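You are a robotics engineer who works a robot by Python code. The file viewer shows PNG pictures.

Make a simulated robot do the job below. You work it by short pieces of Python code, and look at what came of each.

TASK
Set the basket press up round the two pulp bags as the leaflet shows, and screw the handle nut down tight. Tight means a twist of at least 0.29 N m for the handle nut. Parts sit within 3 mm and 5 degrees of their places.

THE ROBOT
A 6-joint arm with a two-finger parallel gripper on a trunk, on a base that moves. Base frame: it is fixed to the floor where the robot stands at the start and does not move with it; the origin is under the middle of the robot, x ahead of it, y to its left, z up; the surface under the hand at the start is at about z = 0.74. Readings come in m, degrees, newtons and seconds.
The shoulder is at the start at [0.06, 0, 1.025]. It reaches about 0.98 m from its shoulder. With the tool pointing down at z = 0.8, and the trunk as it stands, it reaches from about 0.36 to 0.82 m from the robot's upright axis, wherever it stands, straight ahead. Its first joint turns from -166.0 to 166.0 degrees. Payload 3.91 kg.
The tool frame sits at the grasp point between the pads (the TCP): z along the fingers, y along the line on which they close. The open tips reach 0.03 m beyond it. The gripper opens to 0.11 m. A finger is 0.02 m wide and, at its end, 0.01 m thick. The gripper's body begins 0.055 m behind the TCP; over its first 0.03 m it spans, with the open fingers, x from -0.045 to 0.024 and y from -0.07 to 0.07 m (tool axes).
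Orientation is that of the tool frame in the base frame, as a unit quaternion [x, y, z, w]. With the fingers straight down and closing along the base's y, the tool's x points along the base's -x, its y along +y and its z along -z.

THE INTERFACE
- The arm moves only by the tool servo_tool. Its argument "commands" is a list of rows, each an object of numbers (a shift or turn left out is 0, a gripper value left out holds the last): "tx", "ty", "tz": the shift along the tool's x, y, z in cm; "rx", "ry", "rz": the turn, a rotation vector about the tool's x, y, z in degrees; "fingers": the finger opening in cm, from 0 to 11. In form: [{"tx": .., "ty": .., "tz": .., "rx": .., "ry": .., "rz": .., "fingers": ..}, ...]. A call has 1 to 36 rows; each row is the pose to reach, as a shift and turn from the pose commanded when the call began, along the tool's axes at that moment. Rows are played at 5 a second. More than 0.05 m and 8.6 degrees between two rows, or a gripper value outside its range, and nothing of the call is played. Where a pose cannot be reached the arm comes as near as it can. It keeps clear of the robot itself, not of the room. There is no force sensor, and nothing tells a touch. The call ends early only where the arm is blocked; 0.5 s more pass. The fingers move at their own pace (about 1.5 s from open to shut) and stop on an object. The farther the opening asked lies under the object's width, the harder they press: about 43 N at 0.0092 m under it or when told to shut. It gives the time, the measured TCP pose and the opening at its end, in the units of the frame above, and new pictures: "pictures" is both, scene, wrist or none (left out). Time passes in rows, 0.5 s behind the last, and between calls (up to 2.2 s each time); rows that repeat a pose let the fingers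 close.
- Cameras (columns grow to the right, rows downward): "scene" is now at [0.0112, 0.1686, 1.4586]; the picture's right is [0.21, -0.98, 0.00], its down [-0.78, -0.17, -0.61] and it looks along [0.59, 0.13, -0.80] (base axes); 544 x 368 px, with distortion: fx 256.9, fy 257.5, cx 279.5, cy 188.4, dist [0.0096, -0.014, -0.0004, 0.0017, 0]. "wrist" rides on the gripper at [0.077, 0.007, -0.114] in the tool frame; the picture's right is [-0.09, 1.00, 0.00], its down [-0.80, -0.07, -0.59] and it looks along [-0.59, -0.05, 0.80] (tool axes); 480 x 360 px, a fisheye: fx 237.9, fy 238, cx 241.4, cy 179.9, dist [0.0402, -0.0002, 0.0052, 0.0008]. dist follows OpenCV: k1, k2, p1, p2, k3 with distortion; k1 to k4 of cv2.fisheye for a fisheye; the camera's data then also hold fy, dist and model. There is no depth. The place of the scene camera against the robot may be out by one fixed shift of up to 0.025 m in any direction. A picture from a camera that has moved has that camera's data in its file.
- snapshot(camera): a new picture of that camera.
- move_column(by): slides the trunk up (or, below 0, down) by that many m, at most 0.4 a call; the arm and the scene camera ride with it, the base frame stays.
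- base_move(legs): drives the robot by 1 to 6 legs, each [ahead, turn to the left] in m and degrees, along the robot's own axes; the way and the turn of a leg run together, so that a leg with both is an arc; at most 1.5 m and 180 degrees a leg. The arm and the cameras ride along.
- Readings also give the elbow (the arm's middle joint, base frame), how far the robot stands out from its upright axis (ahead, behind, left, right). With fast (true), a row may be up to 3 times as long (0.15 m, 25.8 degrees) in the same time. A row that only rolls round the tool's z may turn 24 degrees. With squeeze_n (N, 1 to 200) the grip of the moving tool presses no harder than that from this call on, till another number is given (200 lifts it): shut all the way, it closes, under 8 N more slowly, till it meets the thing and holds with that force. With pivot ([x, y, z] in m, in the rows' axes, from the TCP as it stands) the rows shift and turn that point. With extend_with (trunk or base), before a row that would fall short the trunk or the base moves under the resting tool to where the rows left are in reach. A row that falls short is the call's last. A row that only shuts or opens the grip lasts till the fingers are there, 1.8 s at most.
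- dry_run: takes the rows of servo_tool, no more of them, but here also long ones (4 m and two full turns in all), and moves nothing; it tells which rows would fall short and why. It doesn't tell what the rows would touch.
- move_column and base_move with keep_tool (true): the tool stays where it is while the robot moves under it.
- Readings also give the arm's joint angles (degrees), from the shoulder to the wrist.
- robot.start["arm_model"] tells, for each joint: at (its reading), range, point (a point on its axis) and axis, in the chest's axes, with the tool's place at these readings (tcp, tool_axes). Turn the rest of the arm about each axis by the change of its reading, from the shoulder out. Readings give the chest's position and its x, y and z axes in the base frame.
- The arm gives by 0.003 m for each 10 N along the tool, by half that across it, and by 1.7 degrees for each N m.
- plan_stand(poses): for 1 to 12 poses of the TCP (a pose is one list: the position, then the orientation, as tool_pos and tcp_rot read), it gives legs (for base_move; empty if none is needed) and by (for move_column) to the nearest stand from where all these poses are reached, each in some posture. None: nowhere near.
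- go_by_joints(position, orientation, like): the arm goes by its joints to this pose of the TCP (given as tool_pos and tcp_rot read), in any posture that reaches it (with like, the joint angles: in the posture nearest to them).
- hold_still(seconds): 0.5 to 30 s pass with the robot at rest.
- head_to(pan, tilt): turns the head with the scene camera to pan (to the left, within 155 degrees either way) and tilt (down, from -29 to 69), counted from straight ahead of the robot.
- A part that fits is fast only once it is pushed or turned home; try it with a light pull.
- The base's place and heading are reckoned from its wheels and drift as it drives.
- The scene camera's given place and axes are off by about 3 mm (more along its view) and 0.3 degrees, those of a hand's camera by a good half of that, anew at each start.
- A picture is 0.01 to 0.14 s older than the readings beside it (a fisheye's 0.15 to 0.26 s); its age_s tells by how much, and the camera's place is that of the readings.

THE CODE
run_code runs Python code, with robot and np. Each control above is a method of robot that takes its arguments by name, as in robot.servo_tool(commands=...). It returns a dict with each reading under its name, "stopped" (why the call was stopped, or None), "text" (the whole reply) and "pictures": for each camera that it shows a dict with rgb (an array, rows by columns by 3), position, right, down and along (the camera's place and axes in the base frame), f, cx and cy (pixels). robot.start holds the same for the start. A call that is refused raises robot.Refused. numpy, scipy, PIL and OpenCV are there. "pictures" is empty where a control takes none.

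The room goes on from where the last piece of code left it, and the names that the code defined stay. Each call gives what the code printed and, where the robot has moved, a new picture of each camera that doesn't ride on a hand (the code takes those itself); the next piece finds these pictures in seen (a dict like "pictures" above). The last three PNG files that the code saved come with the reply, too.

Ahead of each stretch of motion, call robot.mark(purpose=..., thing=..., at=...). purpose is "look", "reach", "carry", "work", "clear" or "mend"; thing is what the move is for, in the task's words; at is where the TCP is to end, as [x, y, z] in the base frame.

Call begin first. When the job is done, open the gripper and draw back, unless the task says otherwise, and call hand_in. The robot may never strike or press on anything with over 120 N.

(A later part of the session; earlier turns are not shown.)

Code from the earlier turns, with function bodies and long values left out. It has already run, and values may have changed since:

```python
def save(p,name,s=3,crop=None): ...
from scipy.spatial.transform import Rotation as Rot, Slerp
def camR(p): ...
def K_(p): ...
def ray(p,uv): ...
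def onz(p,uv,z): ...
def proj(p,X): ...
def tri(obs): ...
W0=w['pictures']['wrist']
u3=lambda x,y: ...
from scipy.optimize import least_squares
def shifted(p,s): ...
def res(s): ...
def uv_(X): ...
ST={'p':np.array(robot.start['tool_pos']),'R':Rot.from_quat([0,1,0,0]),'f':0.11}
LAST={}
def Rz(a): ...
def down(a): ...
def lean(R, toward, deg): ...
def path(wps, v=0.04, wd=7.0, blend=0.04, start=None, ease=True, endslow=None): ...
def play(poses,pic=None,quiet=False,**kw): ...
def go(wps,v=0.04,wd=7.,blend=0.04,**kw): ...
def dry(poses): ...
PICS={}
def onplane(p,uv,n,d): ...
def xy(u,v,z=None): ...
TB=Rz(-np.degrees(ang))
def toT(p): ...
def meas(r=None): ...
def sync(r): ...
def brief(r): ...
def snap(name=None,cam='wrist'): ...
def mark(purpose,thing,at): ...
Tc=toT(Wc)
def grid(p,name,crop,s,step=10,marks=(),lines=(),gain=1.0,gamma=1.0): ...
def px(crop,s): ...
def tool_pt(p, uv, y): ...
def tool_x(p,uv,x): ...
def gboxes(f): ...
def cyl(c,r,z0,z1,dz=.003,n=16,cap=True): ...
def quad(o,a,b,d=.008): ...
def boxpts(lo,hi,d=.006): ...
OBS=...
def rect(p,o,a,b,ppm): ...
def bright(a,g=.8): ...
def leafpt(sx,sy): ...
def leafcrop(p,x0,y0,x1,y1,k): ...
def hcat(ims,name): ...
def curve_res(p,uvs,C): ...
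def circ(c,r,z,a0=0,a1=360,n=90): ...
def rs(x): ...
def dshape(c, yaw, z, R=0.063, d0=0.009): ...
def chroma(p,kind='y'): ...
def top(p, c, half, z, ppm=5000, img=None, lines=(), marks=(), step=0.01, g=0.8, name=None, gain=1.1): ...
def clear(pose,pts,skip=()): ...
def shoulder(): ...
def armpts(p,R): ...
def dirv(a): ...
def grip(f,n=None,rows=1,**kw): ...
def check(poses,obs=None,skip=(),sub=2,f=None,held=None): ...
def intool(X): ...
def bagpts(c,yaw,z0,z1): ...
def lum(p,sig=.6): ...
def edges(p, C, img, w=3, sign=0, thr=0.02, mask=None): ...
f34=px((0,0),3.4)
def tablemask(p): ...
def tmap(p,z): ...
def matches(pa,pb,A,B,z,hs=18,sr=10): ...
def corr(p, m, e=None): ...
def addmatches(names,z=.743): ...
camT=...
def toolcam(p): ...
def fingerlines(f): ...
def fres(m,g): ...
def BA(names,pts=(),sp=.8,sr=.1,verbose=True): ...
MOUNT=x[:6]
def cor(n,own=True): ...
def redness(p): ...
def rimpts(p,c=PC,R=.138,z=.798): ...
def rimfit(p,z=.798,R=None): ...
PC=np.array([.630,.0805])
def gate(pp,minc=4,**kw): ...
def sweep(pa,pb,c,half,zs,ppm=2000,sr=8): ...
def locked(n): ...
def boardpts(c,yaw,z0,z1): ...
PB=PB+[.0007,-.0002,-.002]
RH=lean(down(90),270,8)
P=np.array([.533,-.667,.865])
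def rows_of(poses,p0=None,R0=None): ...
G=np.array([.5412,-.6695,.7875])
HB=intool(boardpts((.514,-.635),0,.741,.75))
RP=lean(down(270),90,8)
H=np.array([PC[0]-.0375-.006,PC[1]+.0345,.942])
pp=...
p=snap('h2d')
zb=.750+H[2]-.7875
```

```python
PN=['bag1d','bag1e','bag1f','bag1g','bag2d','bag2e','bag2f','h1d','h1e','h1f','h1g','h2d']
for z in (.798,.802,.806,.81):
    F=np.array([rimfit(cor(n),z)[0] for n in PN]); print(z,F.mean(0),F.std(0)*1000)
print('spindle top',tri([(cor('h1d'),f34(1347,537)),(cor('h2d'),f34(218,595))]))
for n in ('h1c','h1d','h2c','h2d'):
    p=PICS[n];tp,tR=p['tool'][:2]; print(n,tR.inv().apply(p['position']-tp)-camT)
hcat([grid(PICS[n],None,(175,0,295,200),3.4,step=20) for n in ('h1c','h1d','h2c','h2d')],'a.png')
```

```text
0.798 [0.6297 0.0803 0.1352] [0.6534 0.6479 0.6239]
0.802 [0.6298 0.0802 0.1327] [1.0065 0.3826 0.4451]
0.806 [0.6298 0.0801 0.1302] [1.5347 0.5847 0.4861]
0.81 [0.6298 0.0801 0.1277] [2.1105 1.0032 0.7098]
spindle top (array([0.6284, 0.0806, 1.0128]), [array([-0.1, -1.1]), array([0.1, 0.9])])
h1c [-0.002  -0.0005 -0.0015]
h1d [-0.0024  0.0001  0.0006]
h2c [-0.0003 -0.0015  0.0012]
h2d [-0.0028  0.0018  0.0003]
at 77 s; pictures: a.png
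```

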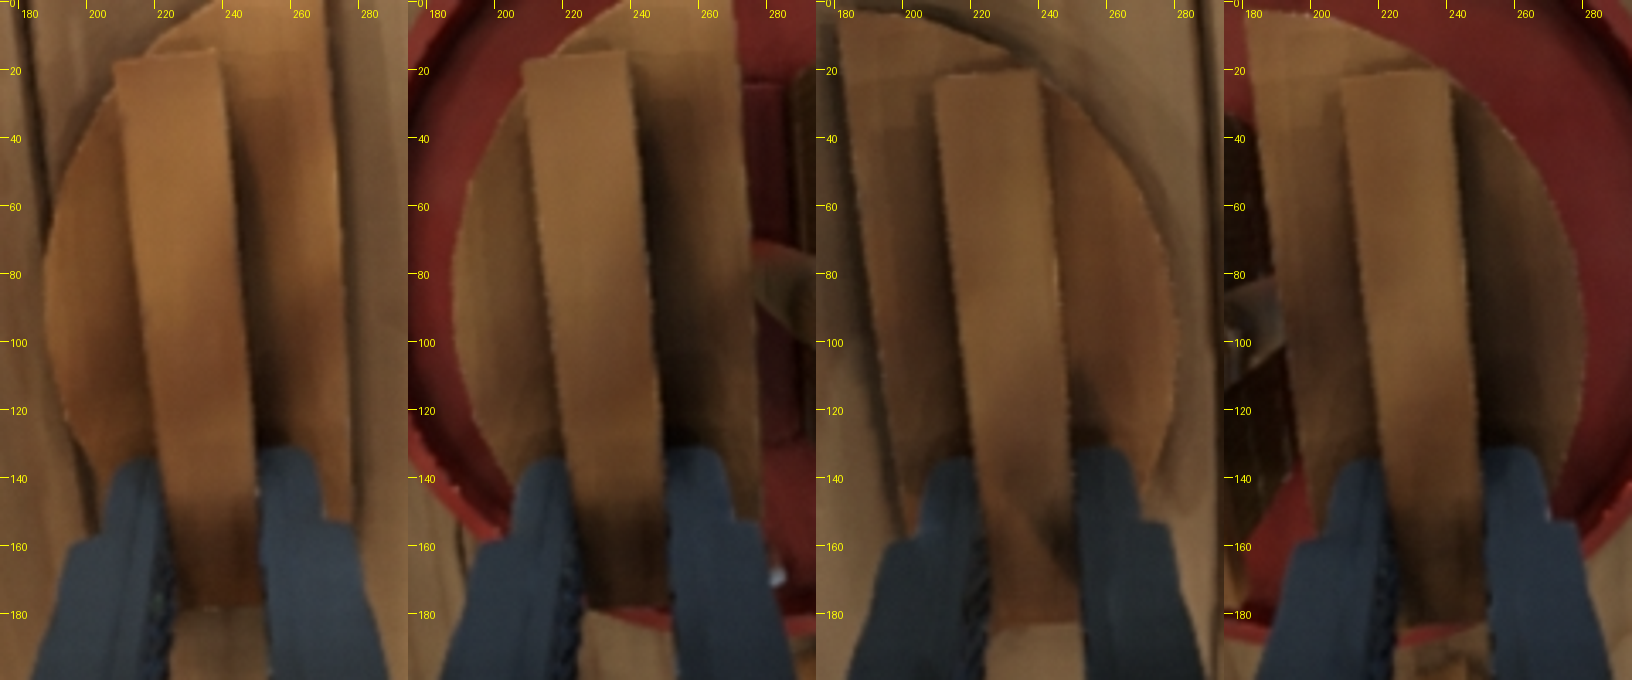

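```python
PC=np.array([.6297,.0802]); ZR=.801
def rimfit(p,z=ZR,R=None):
    E=rimpts(p,R=.1345,z=z); X=onz(p,E,z)[:,:2]
    o=least_squares(lambda x:(np.linalg.norm(X-x[:2],axis=1)-(R or x[2]))*1000,[*PC,.134],loss='soft_l1',f_scale=.5,x_scale=.001)
    return o.x,len(E),o.fun.std()
OBS['spindle']=cyl(PC,.0085,.79,1.0145)
PB=np.array([H[0]+.0054,H[1]-.005,.9245])
pp=path([(PB+[0,0,.009],None),(PB,None,None,.005)],v=.01,blend=.002)
gate(pp,f=.016)
play(pp)
p=snap('h2e'); print(rimfit(cor('h2e')))
hcat([top(locked('h2e'),(.625,.08),(.08,.08),.888,5000,lines=[circ(PC,.068,.888)]),top(locked('h2e'),(.625,.08),(.08,.08),.912,5000)],'a.png')
```

```text
5 every row is in reach {'spindle': (5.2, 'rail', 4), 'bag1': (17.4, 'tip+', 4), 'bag2': (36.6, 'tip-', 4), 'board1': (30.1, 'tip-', 4)}
t 77.9 pos [0.5917 0.1103 0.9265] err mm [-0.2  0.3  2. ] deg [-0.3 -0.1 -0. ] open 0.0151 J [-42.2, 19.1, 0.0, 133.3, -11.1, 33.5, -37.4] chestz 1.0737  
(array([0.628 , 0.0798, 0.1326]), 84, np.float64(0.3476105308684998))
at 78 s; pictures: scene, a.png
```

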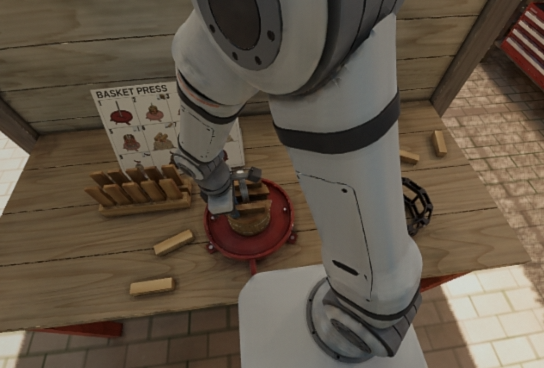

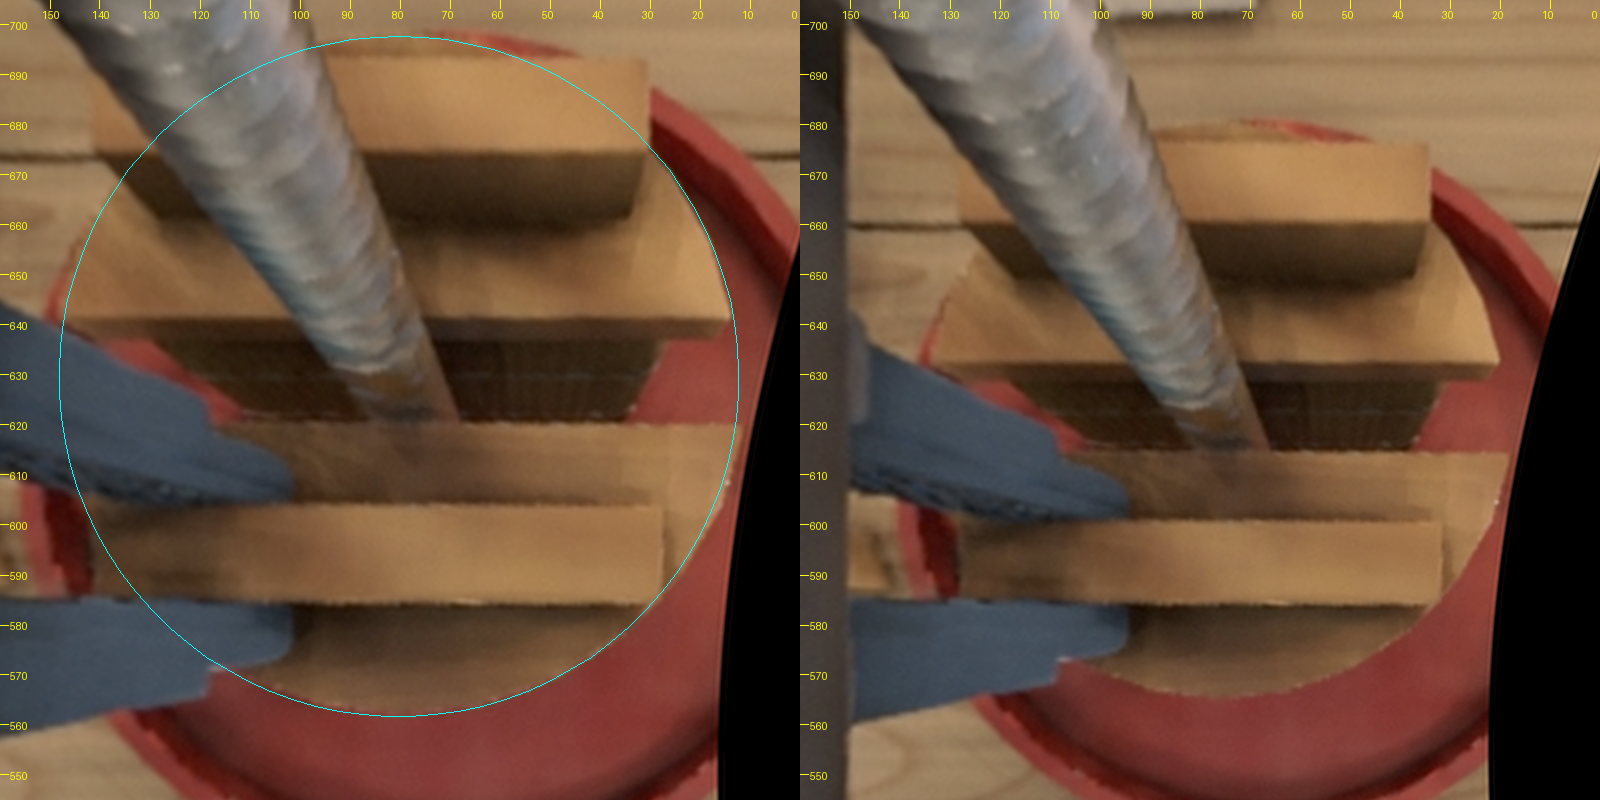

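```python
mark('clear','second half board',PB+[0,0,.04])
grip(.026)
snap('h2f')
fc=px((40,15),7); TcC=corr(Tc,MOUNT)
topv=[(398,178),(210,215),(105,380),(108,585),(212,752),(375,845),(540,825),(665,710),(685,495),(590,285)]
for z in (.81,.82,.83):
    X=onz(TcC,[fc(*q) for q in topv],z); c=X.mean(0); d=X-c; print(z,c,np.hypot(d[:,0],d[:,1]).mean(),np.round(np.degrees(np.arctan2(d[:,1],d[:,0]))%36,1))
for z in (.75,.755,.76):
    X=onz(TcC,[fc(*q) for q in [(552,150),(795,425),(268,497),(500,725)]],z)
    o=least_squares(lambda x:np.hypot(*(X[:,:2]-x[:2]).T)-x[2],[.6,-.38,.085]); print(z,o.x,o.fun,onz(TcC,fc(805,172),z))
print('far ear',tri([(cor('h1a'),f34(1397,537)),(cor('bag2a'),f34(1542,238))]))
hcat([grid(PICS['h1a'],None,(395,80,480,235),6,gamma=.55),grid(PICS['bag2a'],None,(430,20,480,135),8,gamma=.55),grid(W0,None,(185,130,290,220),7,gamma=.55)],'a.png')
grid(Tc,'b.png',(40,15,180,155),8,gamma=.55)
```

```text
t 78.7 pos [0.5913 0.1102 0.9263] err mm [-0.6  0.2  1.8] deg [-0.3 -0.1 -0. ] open 0.0263 J [-42.3, 19.1, 0.0, 133.3, -11.2, 33.5, -37.4] chestz 1.0736  
0.81 [ 0.6222 -0.3674  0.81  ] 0.0918606426029548 [35.9 35.9  0.2  0.7  0.1  1.1  1.2 35.6 35.9 35.3]
0.82 [ 0.6152 -0.365   0.82  ] 0.08943263956104276 [35.9 35.9  0.2  0.7  0.1  1.1  1.2 35.6 35.9 35.3]
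0.83 [ 0.6083 -0.3626  0.83  ] 0.08700463651913064 [35.9 35.9  0.2  0.7  0.1  1.1  1.2 35.6 35.9 35.3]
0.75 [ 0.6103 -0.3653  0.0867] [-0.0009  0.0009  0.0009 -0.0009] [ 0.4922 -0.36    0.75  ]
0.755 [ 0.6074 -0.3643  0.0858] [-0.0009  0.0009  0.0009 -0.0009] [ 0.4906 -0.359   0.755 ]
0.76 [ 0.6045 -0.3633  0.0848] [-0.0009  0.0009  0.0009 -0.0009] [ 0.4891 -0.3581  0.76  ]
far ear (array([ 0.7106, -0.365 ,  0.7558]), [array([-0.5, -0.3]), array([0.4, 0.2])])
at 79 s; pictures: scene, a.png, b.png
```

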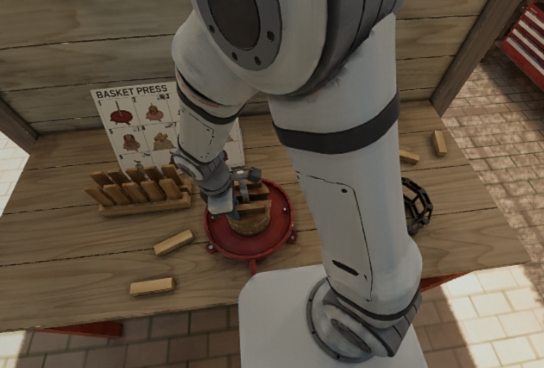

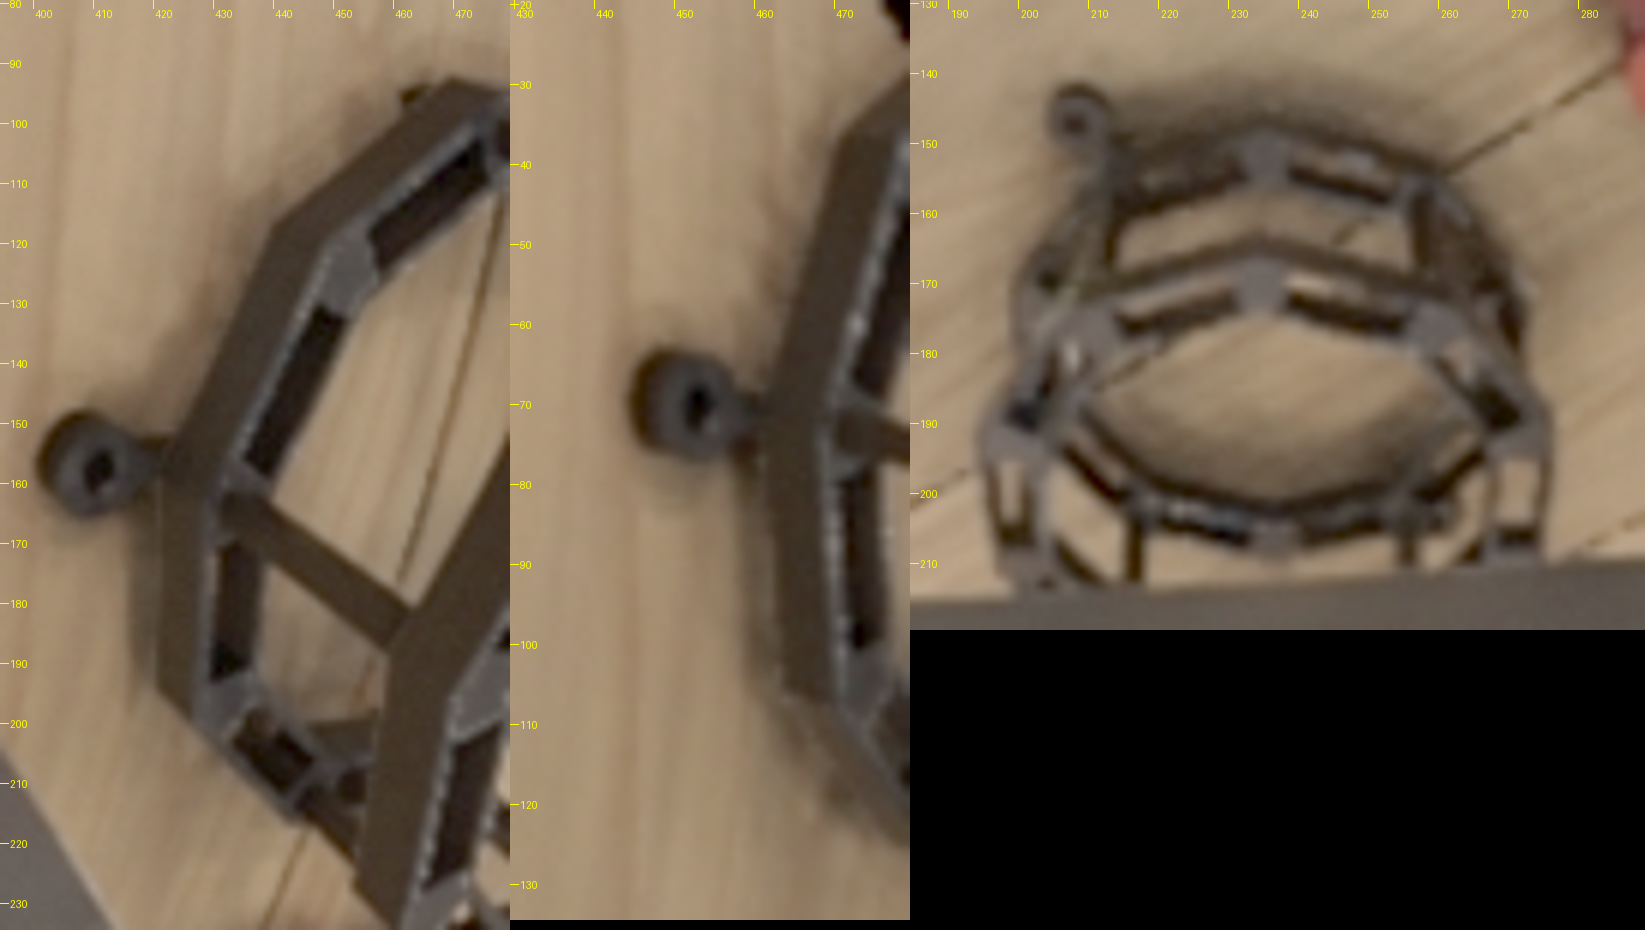

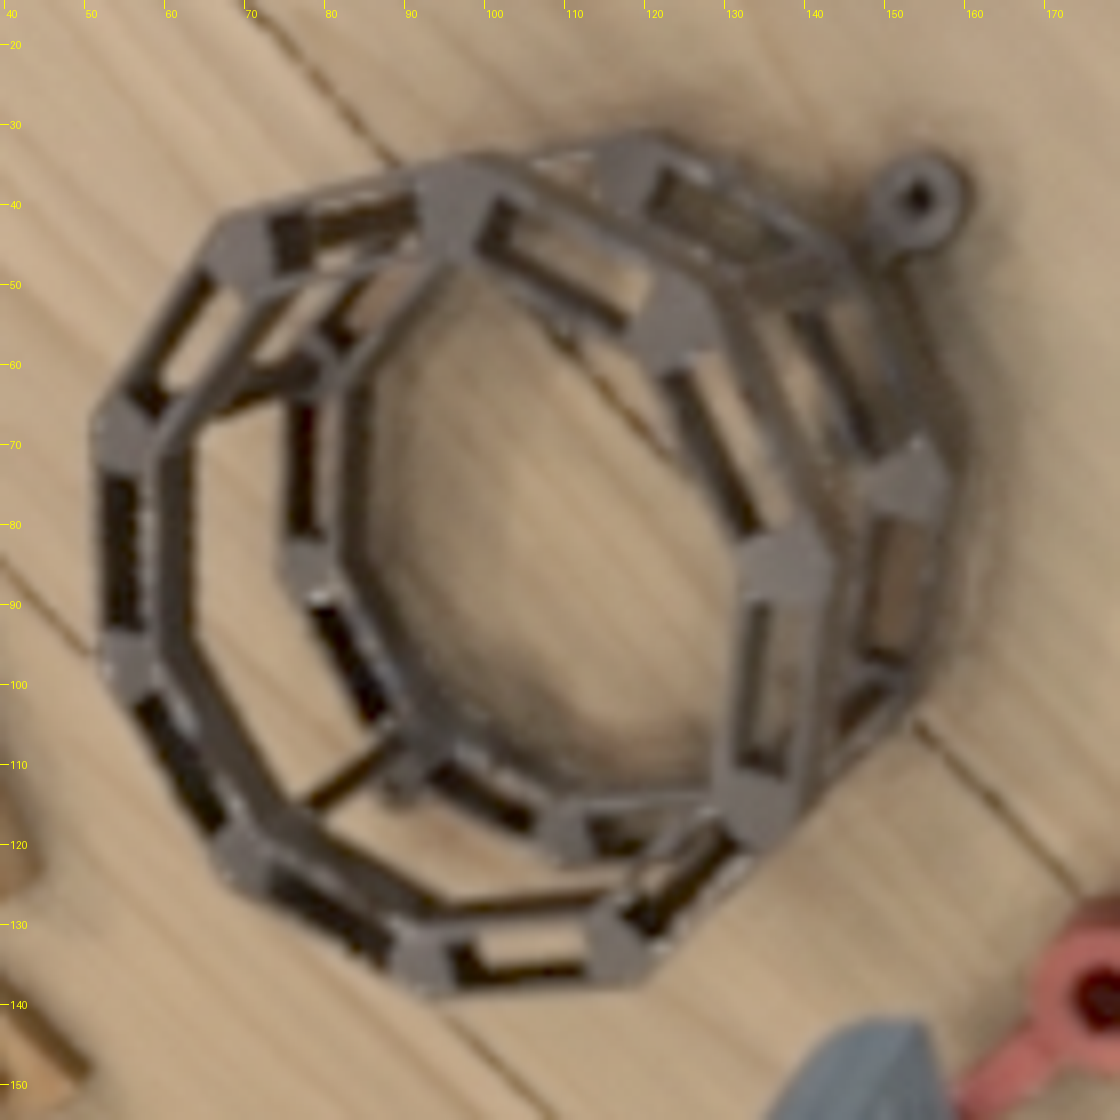

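```python
fa=px((395,80),6);fb=px((430,20),8);fc8=px((40,15),8)
O=[]
for az,q in [(-72,(452,80)),(-36,(272,228)),(0,(163,462)),(36,(157,688)),(72,(293,822))]: O.append(('h1a',fa(*q),az,'R','zb0'))
for az,q in [(-36,(322,250)),(0,(215,490)),(36,(195,720))]: O.append(('h1a',fa(*q),az,'R','zb1'))
O+=[('h1a',fa(393,648),0,'R','zt0'),('h1a',fa(355,885),36,'R','zt0'),('h1a',fa(452,700),0,'R','zt1'),('h1a',fa(97,468),0,'E','ze')]
for az,q in [(-36,(843,135)),(0,(765,415)),(36,(785,690))]: O.append(('bag2a',fb(q[0]-510,q[1]),az,'R','zb0'))
for az,q in [(0,(822,420)),(36,(838,710))]: O.append(('bag2a',fb(q[0]-510,q[1]),az,'R','zb1'))
O.append(('bag2a',fb(698-510,403),0,'E','ze'))
X=onz(TcC,[fc(*q) for q in topv],.83); d=X-X.mean(0)
for q,a_ in zip(topv,np.degrees(np.arctan2(d[:,1],d[:,0]))): O.append(('Tc',fc(*q),round(a_/36)*36,'M','zt1'))
X=onz(TcC,[fc(*q) for q in [(552,150),(795,425),(268,497),(500,725)]],.76)-[.6045,-.3633,0]
for q,a_ in zip([(552,150),(795,425),(268,497),(500,725)],np.degrees(np.arctan2(X[:,1],X[:,0]))): O.append(('Tc',fc(*q),round(a_/36)*36,'M','zb1'))
O.append(('Tc',fc8(918,198),180,'E','ze'))
keys=['cu','cv','yaw','R','M','E','zb0','zb1','zt0','zt1','ze','du','dv']
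x0=np.array([.60,-.365,0,.098,.085,.11,.75,.765,.82,.835,.756,0,0])
def hres(x):
    g=dict(zip(keys,x));o=[g['du']/.01,g['dv']/.01]
    for n,uv,az,r,z in O:
        X=np.r_[np.array([g['cu'],g['cv']])+g[r]*dirv(az+g['yaw'])[:2],g[z]]
        o+=list((proj(TcC,X+[g['du'],g['dv'],0]) if n=='Tc' else proj(CC[n],X))-uv)
    return o
CC={n:cor(n) for n in('h1a','bag2a')}
o=least_squares(hres,x0,x_scale=[.001]*2+[1]+[.001]*10); print(dict(zip(keys,np.round(o.x,4).tolist())),np.std(o.fun))
g=dict(zip(keys,o.x))
top(TcC,(g['cu']+g['du'],g['cv']+g['dv']),.11,g['zt1'],4500,g=.55,name='a.png')
```

```text
{'cu': 0.6016, 'cv': -0.3632, 'yaw': -0.0471, 'R': 0.0916, 'M': 0.0831, 'E': 0.1059, 'zb0': 0.7589, 'zb1': 0.7716, 'zt0': 0.829, 'zt1': 0.8449, 'ze': 0.7528, 'du': -0.0037, 'dv': 0.0041} 1.1900163632887464
at 79 s; pictures: a.png
```

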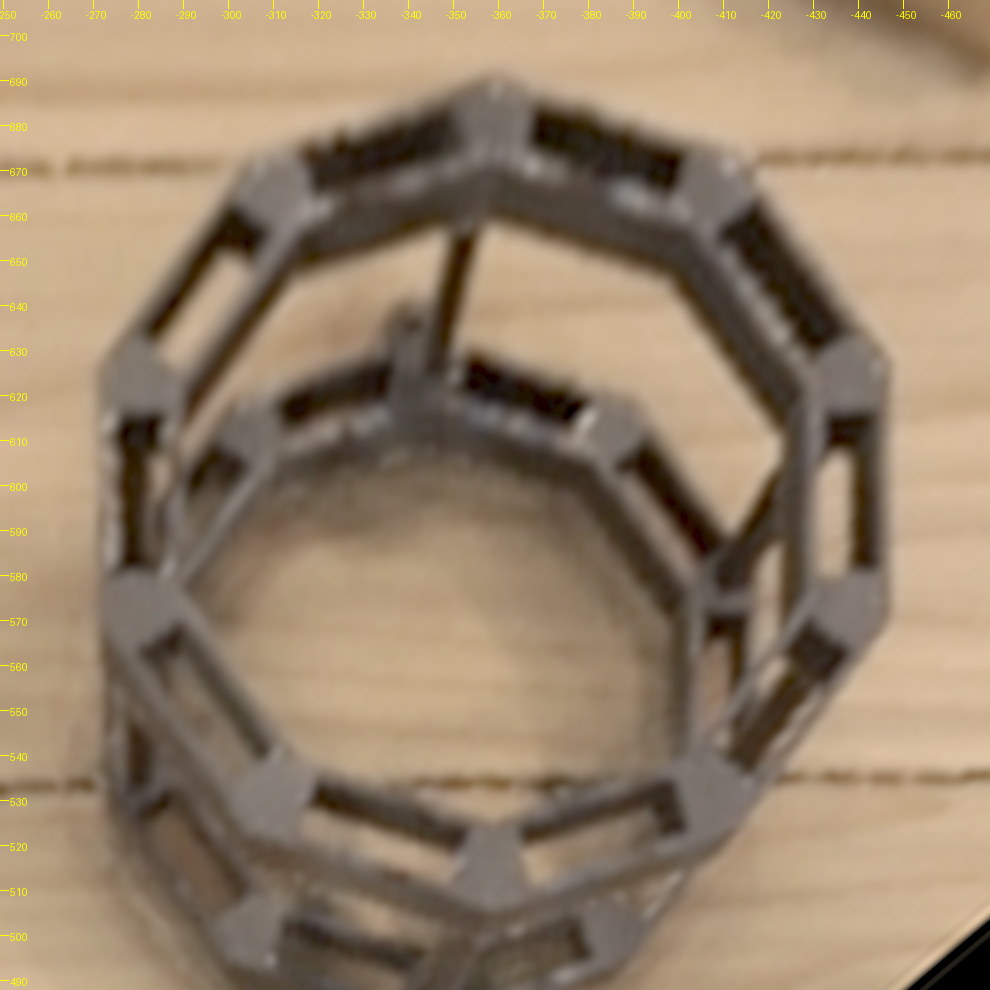

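```python
AM=robot.start['arm_model']; JI=[0,1,3,4,5,6]
AP=np.array(AM['point'])[JI];AX=np.array(AM['axis'])[JI];AX/=np.linalg.norm(AX,axis=1)[:,None];A0_=np.array(AM['at'])[JI];RNG=np.array(AM['range'])[JI]
def chest():
    return TB.apply(LAST['chest position']),TB*Rot.from_matrix(np.array(LAST['chest axes']).T)
def fk(q,full=False):
    R=np.eye(3);t=np.zeros(3);J=[];AXs=[]
    for P_,a,d in zip(AP,AX,np.radians(np.array(q)-A0_)):
        J.append(R@P_+t);AXs.append(R@a)
        M=Rot.from_rotvec(a*d).as_matrix(); t=R@(P_-M@P_)+t; R=R@M
    c,Rc=chest(); p=c+Rc.apply(R@np.array(AM['tcp'])+t); Rt=Rc*Rot.from_matrix(R@np.array(AM['tool_axes']).T)
    return (p,Rt,c+Rc.apply(J),Rc.apply(AXs)) if full else (p,Rt)
def ik(p,R,q0):
    q=np.array(q0,float)
    for _ in range(60):
        pp_,RR,J,A=fk(q,True); e=np.r_[p-pp_,(R*RR.inv()).as_rotvec()*.3]
        if np.linalg.norm(e)<1e-6: break
        Jm=np.r_[np.cross(A,pp_-J).T,A.T*.3]; dq=np.degrees(np.linalg.solve(Jm.T@Jm+1e-6*np.eye(6),Jm.T@e)); q+=dq*min(1,12/np.abs(dq).max())
    return q
def qnow(): return np.array(LAST['joint angles'])[JI]
def jtrack(poses,q=None):
    q=qnow() if q is None else q; Q=[]
    for p,R,f in poses: q=ik(p,R,q); Q.append(q)
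    return np.array(Q)
print(fk(qnow())[0],meas()[0])
def horiz(az,pitch=0):  # fingers point toward azimuth az, closing vertically, camera to their left; pitch>0 points them down
    return lean(down(az+90),az+180,90-pitch)
print(horiz(36).as_matrix().T)
HC=np.array([.6016,-.3632,.837])
A=(np.array([.535,-.41,.975]),horiz(36,65),.034)
PRE=(HC+.145*dirv(216),horiz(36),.036)
GR=(HC+.103*dirv(216),horiz(36),.036)
p1=path([(PB+[0,.002,.05],None,.026,.025),(PB+[-.01,.005,.135],None,.03),([.58,-.12,1.07],down(215)),A],blend=[.02,.04,.1],v=.048,wd=8.3)
p2=path([(HC+.165*dirv(216)+[0,0,.05],horiz(36,22)),PRE],start=A,blend=.04,wd=8)
Q1=jtrack(p1);Q2=jtrack(p2,Q1[-1]);print(np.round(Q1[::3]),np.round(Q2))
PCz=np.r_[PC,0]
p3=path([GR,(GR[0]+[0,0,.06],None),(HC+[.05,.10,.25]+.103*dirv(250),horiz(70,4)),(PCz+[0,0,1.125]+.103*dirv(306),horiz(126,8)),(PCz+[0,0,1.0]+.103*dirv(306),horiz(126)),(PCz+[0,0,.877]+.103*dirv(306),horiz(126))],start=PRE)
Q3=jtrack(p3,Q2[-1]);print(np.round(Q3[::2]))
```

```text
[0.591  0.1111 0.926 ] [0.5913 0.1102 0.9263]
[[-0.5878  0.809  -0.    ]
 [-0.      0.      1.    ]
 [ 0.809   0.5878  0.    ]]
[[-42.  18. 133. -10.  35. -39.]
 [-43.   6. 129.  -7.  52. -41.]
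 [-28.  -6. 136.  -4.  53. -35.]
 [ -6. -12. 141.  -1.  52. -36.]
 [ 18. -11. 143.   7.  49. -41.]
 [ 39.  -5. 142.  17.  46. -46.]
 [ 55.   5. 138.  26.  45. -47.]
 [ 67.  14. 132.  35.  45. -42.]] [[ 70.  17. 131.  38.  46. -45.]
 [ 75.  22. 130.  43.  51. -55.]
 [ 79.  27. 128.  47.  56. -63.]
 [ 84.  33. 125.  49.  62. -69.]
 [ 87.  40. 122.  50.  69. -73.]
 [ 90.  46. 118.  50.  75. -77.]
 [ 91.  52. 115.  51.  81. -80.]
 [ 91.  59. 112.  53.  86. -82.]
 [ 91.  64. 109.  54.  92. -85.]
 [ 91.  66. 108.  54.  93. -85.]]
[[ 89.  66. 109.  55.  93. -86.]
 [ 86.  58. 116.  58.  93. -85.]
 [ 79.  48. 118.  55.  97. -79.]
 [ 71.  40. 116.  53. 102. -71.]
 [ 62.  34. 113.  51. 108. -65.]
 [ 52.  30. 117.  48. 108. -66.]
 [ 40.  27. 119.  48. 108. -66.]
 [ 28.  26. 118.  49. 108. -64.]
 [ 15.  27. 115.  50. 108. -61.]
 [  7.  34. 112.  50. 108. -64.]
 [  7.  46. 111.  50. 105. -72.]
 [  7.  56. 107.  49. 101. -77.]
 [  7.  62. 104.  48.  99. -80.]]
at 79 s; pictures: none, as the robot has not moved
```

```python
OBS['board2']=np.concatenate([boardpts((PC[0]-.0095,PC[1]),180,.878,.888),boxpts((.584,.033,.888),(.600,.129,.912),.004)])
OBS['hoop0']=np.concatenate([cyl(HC,r,.76,.845,.008,60,False) for r in(.072,.09)])
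OBS['chest']=boxpts((.10,-.335,.825),(.432,.108,.92),.012)
p1=path([(PB+[0,.002,.05],None,.026,.025),(PB+[-.005,.007,.145],None,.03),([.59,-.12,1.075],down(215)),A],blend=[.02,.03,.1],v=.048,wd=8.3)
gate(p1,minc=3.5,obs=['spindle','board1','board2','hoop0'])
mark('reach','hoop frame',GR[0])
play(p1)
p=snap('hoopA'); s=snap('s_boards','scene')
grid(p,'w.png',(0,0,480,230),3.4,step=20,gamma=.7)
top(cor('hoopA'),HC,.115,.845,4500,g=.55,name='a.png')
grid(s,'b.png',(195,160,305,270),7,gamma=.8)
```

```text
23 every row is in reach {'spindle': (5.5, 'rail', 0), 'board1': (26.4, 'tip-', 0), 'board2': (4.9, 'tip-', 0)}
t 84.1 pos [ 0.5347 -0.4086  0.9755] err mm [-0.3  1.4  0.5] deg [ 0.1  0.1 -0.1] open 0.0337 J [67.8, 15.3, 0.0, 131.3, 35.2, 45.4, -40.7] chestz 1.0736
at 84 s; pictures: scene, w.png, a.png, b.png
```

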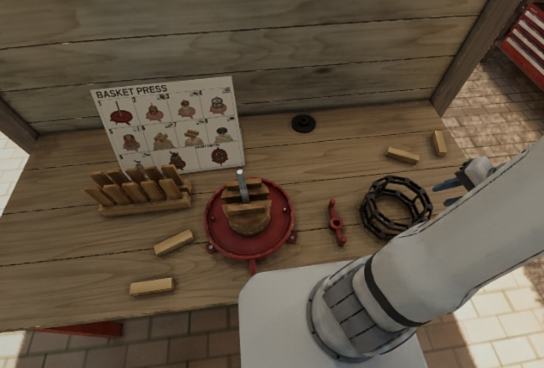

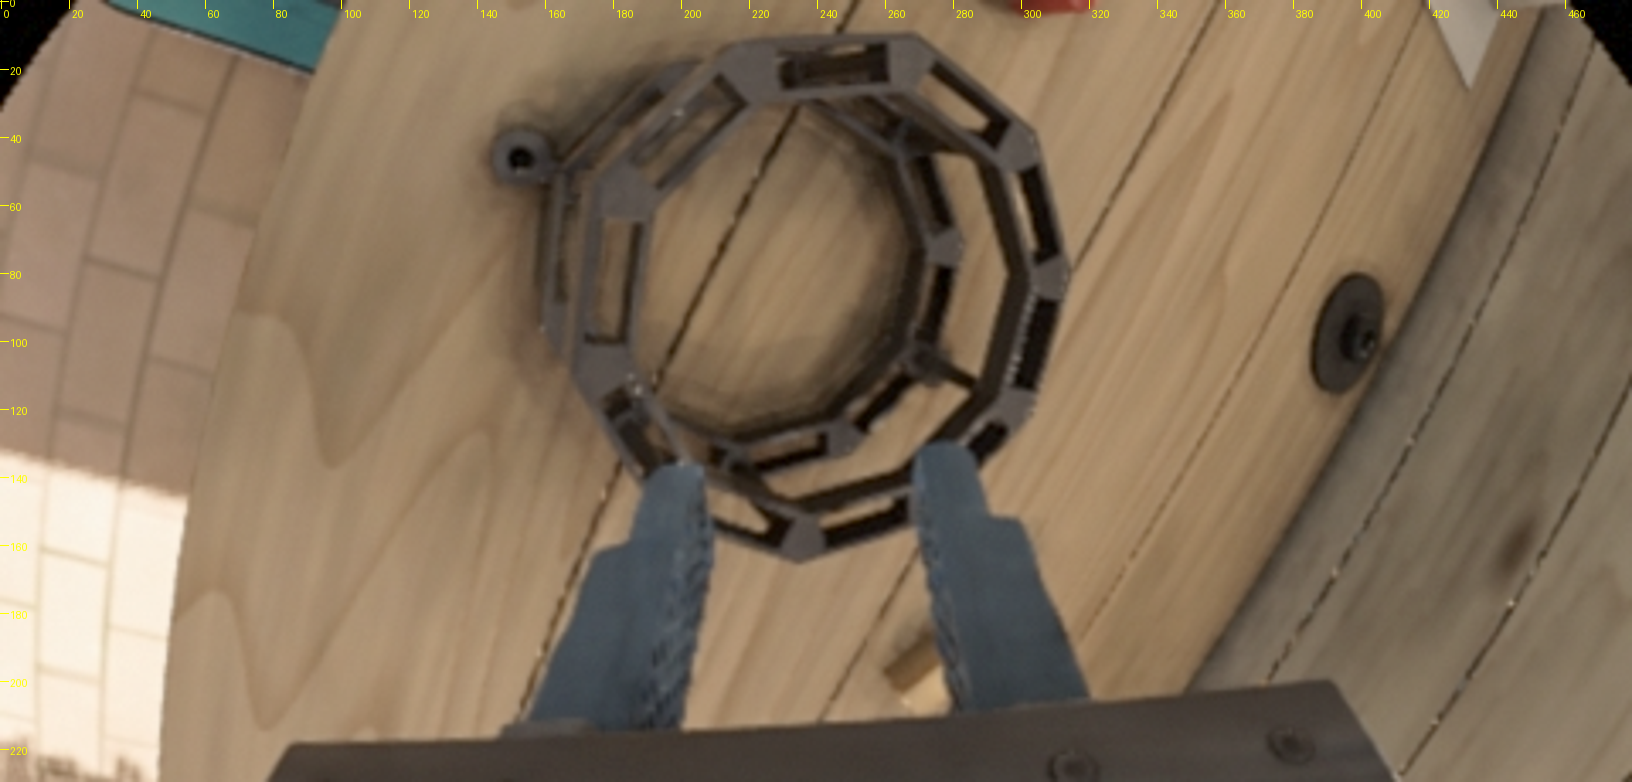

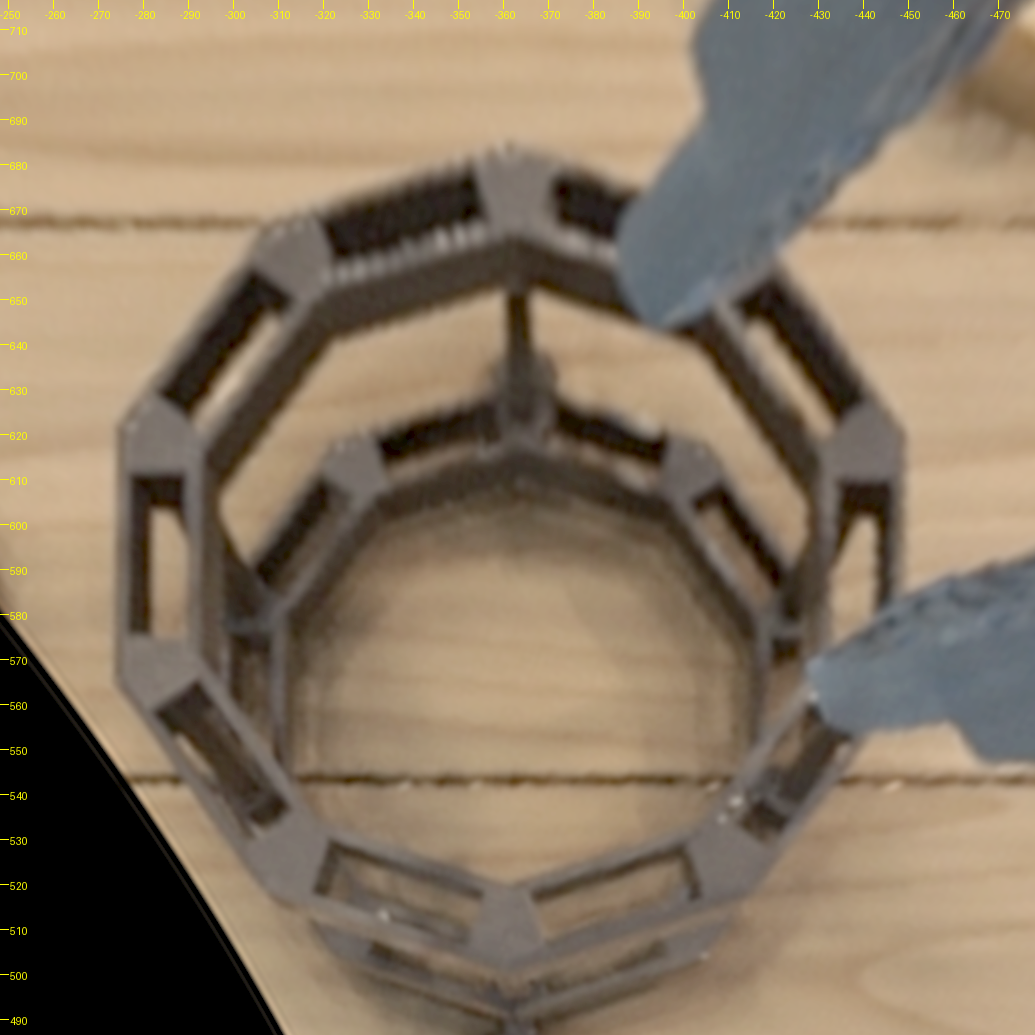

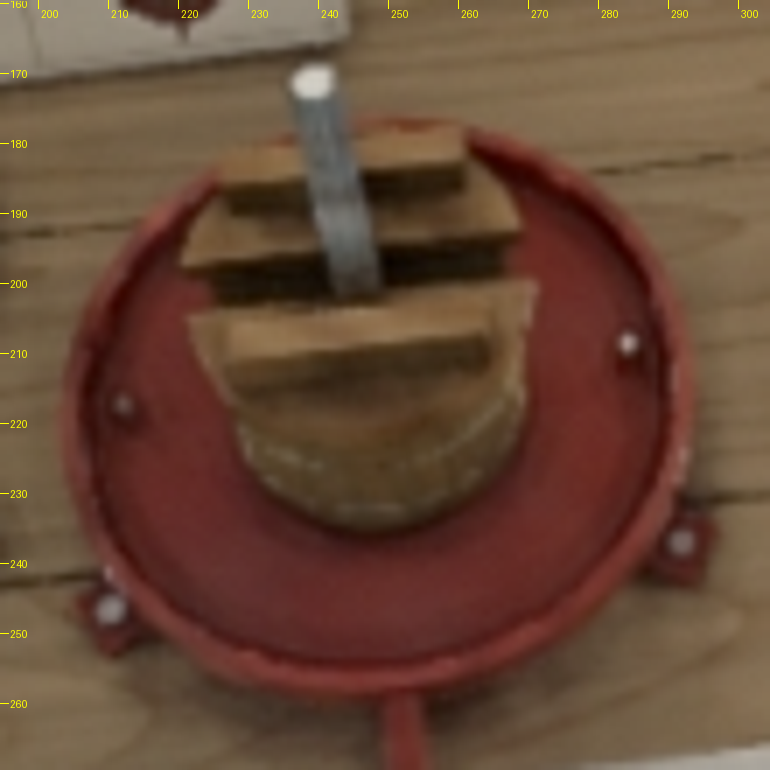

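```python
grid(PICS['hoopA'],'a.png',(140,5,320,170),8,gamma=.55)
```

```text
at 84 s; pictures: a.png
```

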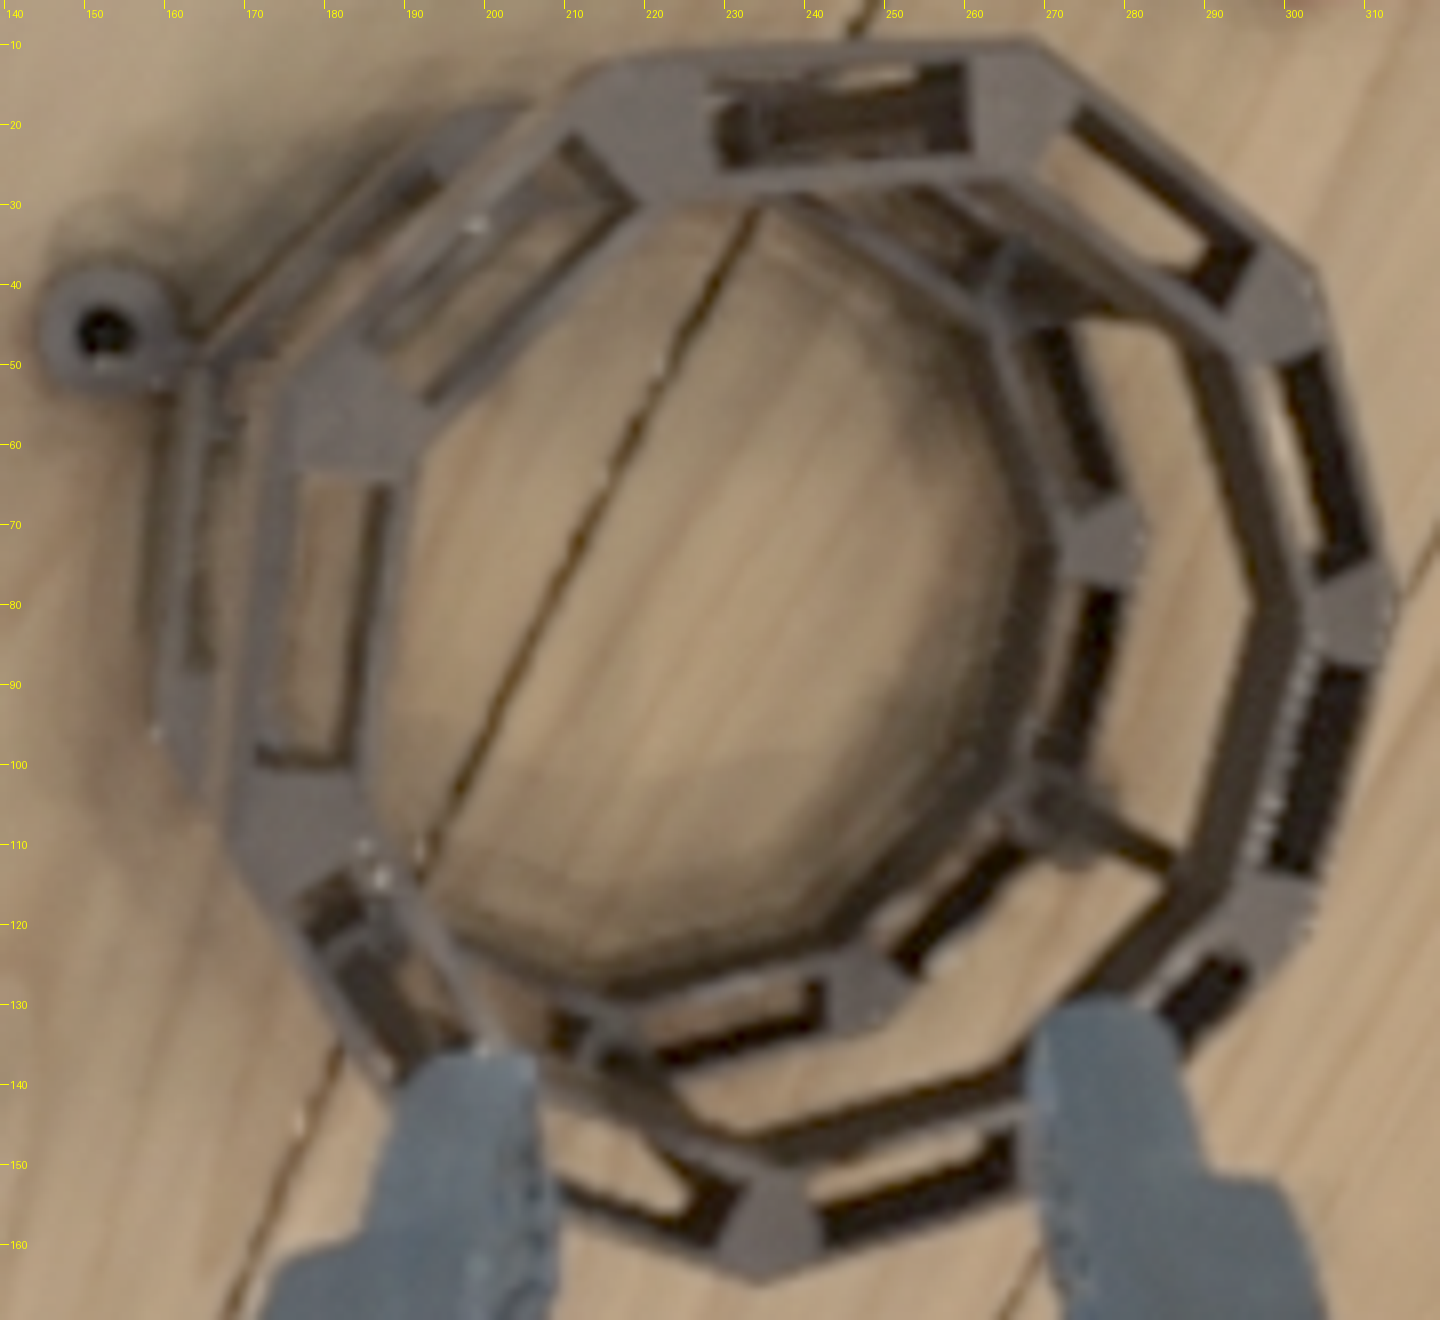

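```python
fh=px((140,5),8); c18=np.cos(np.radians(18))
def hp(g,kind,az,z,*a):
    # point in the hoop's own frame (ears on x, z from its feet)
    if kind=='O': X=g['Ao']/c18*dirv(az)
    elif kind=='I': X=g['Ai']/c18*dirv(az)
    elif kind=='M': X=(g['Ai']+g['Ao'])/2/c18*dirv(az)
    elif kind=='E': X=g['E']*dirv(az)
    elif kind=='S': X=(g['So'] if a[0]>0 else g['Si'])*dirv(az)+a[1]*g['Sl']*dirv(az+90)
    return X+[0,0,g[z]]
O2=[]
for az,q in [(108,(1033,35)),(72,(1320,278)),(36,(1400,605)),(0,(1310,930)),(-72,(760,1286)),(-144,(222,840)),(180,(275,372)),(144,(600,60))]: O2.append(('hoopA',fh(*q),('O',az,'zt1')))
for az,q in [(180,(425,445)),(144,(660,208)),(108,(1008,176)),(72,(1232,340)),(36,(1300,605)),(0,(1232,888)),(-72,(778,1172)),(-144,(378,808))]: O2.append(('hoopA',fh(*q),('I',az,'zt1')))
for az,q in [(36,(1250,605)),(0,(1178,868)),(-72,(740,1135)),(72,(1175,335))]: O2.append(('hoopA',fh(*q),('I',az,'zt0')))
for az,qs in [(126,[(708,80),(965,60),(972,153),(718,170)]),(162,[(355,338),(572,130),(642,205),(428,410)]),(198,[(255,768),(297,475),(392,482),(352,775)]),(90,[(1083,100),(1258,245),(1222,312),(1043,170)]),(54,[(1320,348),(1377,558),(1318,585),(1260,372)]),(18,[(1372,668),(1312,877),(1268,868),(1318,660)])]:
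    for q,a in zip(qs,[(1,1),(1,-1),(-1,-1),(-1,1)]): O2.append(('hoopA',fh(*q),('S',az,'zt1',*a)))
for k,az,z,q in [('I',36,'zb1',(1058,540)),('I',-36,'zb1',(850,945)),('I',72,'zb1',(985,325)),('O',36,'zb1',(1150,535)),('O',-36,'zb1',(880,1028)),('O',216,'zb1',(160,740)),('O',144,'zb1',(480,102)),('I',36,'zb0',(1022,540)),('I',-36,'zb0',(825,915)),('I',0,'zb0',(975,765)),('E',180,'ze',(105,333))]: O2.append(('hoopA',fh(*q),(k,az,z)))
for n,uv,az,r,z in O: O2.append((n,uv,({'R':'O'}.get(r,r),az,z)))
keys=['cu','cv','yaw','Ao','Ai','So','Si','Sl','E','zb0','zb1','zt0','zt1','ze','du','dv']
x0=np.array([.60,-.363,0,.089,.071,.086,.074,.018,.108,.015,.03,.085,.1,.012,0,0])
CC={n:cor(n) for n in('h1a','bag2a','hoopA')}
def hres(x):
    g=dict(zip(keys,x));e=x[len(keys):].reshape(3,3);o=[g['du']/.01,g['dv']/.01,(g['E']-.108)/.0007]+list(e.ravel()/.001)
    for n,uv,a in O2:
        X=Rz(g['yaw']).apply(hp(g,*a))+[g['cu'],g['cv'],.74]
        o+=list((proj(TcC,X+[g['du'],g['dv'],0])-uv)*.5 if n=='Tc' else (proj(CC[n],X+e[list(CC).index(n)])-uv)*1.3)
    return o
o=least_squares(hres,np.r_[x0,np.zeros(9)],x_scale=[.001]*2+[1]+[.001]*22,loss='soft_l1'); print(dict(zip(keys,np.round(o.x,4).tolist())),np.std(o.fun),o.x[-9:]*1000)
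HG=dict(zip(keys,o.x))
def hooplines(g,R,t,slots=True):
    L=[[hp(g,k,a,z) for a in range(0,361,36)] for k in 'OI' for z in('zt1','zb1')]+[[hp(g,'O',a,z) for a in range(0,361,36)] for z in('zt0','zb0')]
    if slots: L+=[[hp(g,'S',az,'zt1',*a) for a in[(1,1),(1,-1),(-1,-1),(-1,1),(1,1)]] for az in range(18,360,36)]
    L+=[circ((s*g['E'],0),r,g['ze'],n=16) for s in(1,-1) for r in(.004,.01)]
    return [R.apply(l)+t for l in L]
grid(CC['hoopA'],'a.png',(140,5,320,170),6,gamma=.55,lines=hooplines(HG,Rz(HG['yaw']),np.array([HG['cu'],HG['cv'],.74])+o.x[-3:]))
```

```text
{'cu': 0.5949, 'cv': -0.3612, 'yaw': -0.404, 'Ao': 0.0888, 'Ai': 0.0702, 'So': 0.0858, 'Si': 0.0736, 'Sl': 0.0182, 'E': 0.108, 'zb0': 0.0126, 'zb1': 0.0271, 'zt0': 0.0854, 'zt1': 0.1009, 'ze': 0.0079, 'du': 0.0057, 'dv': 0.0011} 1.1424311464357617 [-0.2124  1.1969  0.0114  0.2242 -1.1933 -0.4869 -0.0606 -0.0114  0.336 ]
at 84 s; pictures: a.png
```

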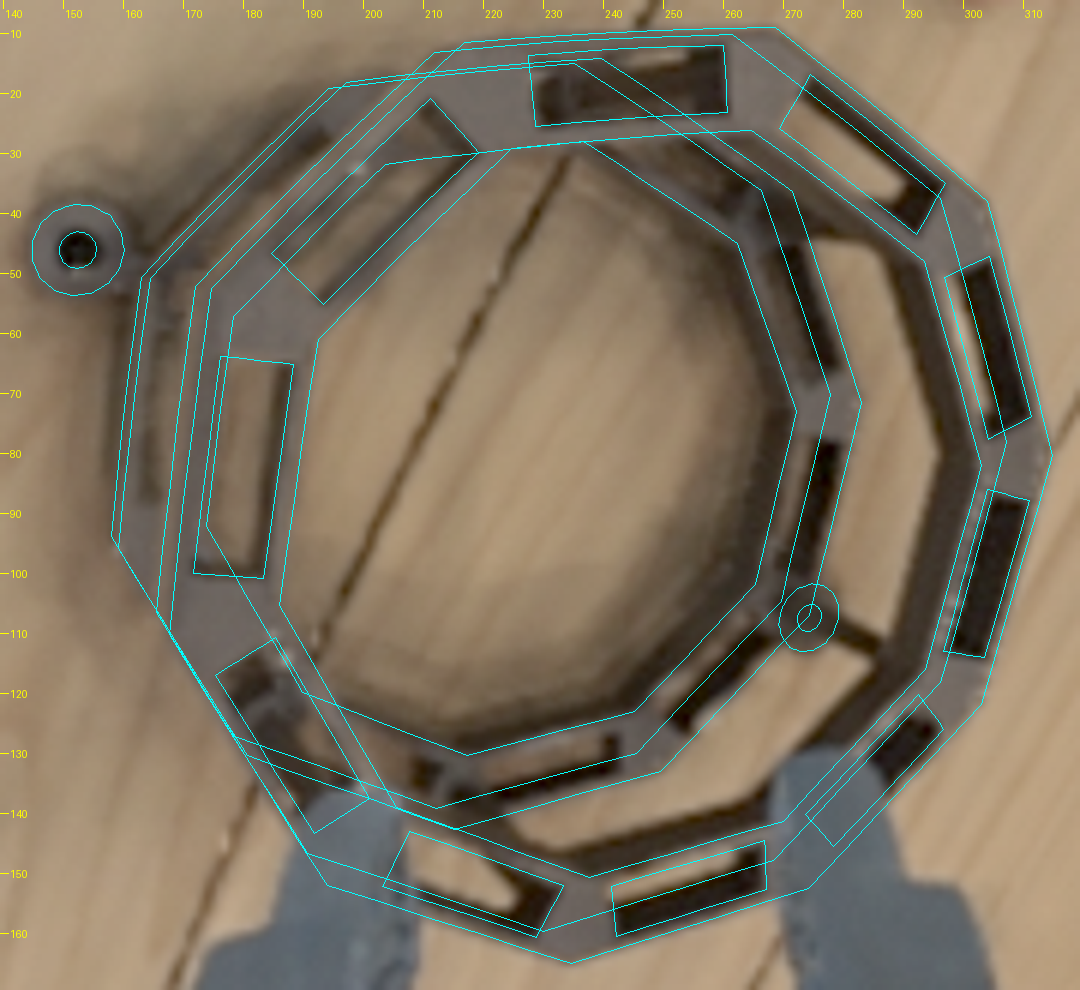

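```python
HC=np.array([.597,-.3615,.832]); YH=-.3
OBS['hoop0']=np.concatenate([np.concatenate([np.linspace(hp(HG,k,a,z),hp(HG,k,a+36,z),12) for a in range(0,360,36)])+[HC[0],HC[1],.74] for k in 'OI' for z in('zt0','zt1','zb0','zb1')])
OBS['table']=quad((.40,-.73,.74),(.7,0,0),(0,1.0,0),.012)
PRE=(HC+.142*dirv(216+YH),horiz(36+YH),.038)
p2=path([(HC+.162*dirv(216)+[0,0,.045],horiz(36+YH,20)),PRE],blend=.04,wd=8)
gate(p2,obs=['hoop0','table','chest'],skip=('arm',))
print(check(p2,obs=['hoop0','table']))
play(p2)
p=snap('hoopB')
grid(cor('hoopB'),'a.png',(150,0,450,230),5,gamma=.55,lines=hooplines(HG,Rz(HG['yaw']),np.array([HG['cu'],HG['cv'],.74]),False))
grid(cor('hoopB'),'b.png',(190,0,430,215),6,gamma=.55)
```

```text
10 every row is in reach {'hoop0': (21.2, 'tip+', 9), 'table': (34.0, 'rail', 9)}
{'hoop0': (21.2, 'tip+', 9), 'table': (34.0, 'rail', 9)}
t 86.5 pos [ 0.4813 -0.4453  0.8331] err mm [-0.4 -0.9  1.1] deg [-0.1  0.1  0.2] open 0.0377 J [91.0, 66.4, 0.0, 108.5, 53.9, 92.9, -86.0] chestz 1.0737
at 87 s; pictures: scene, a.png, b.png
```

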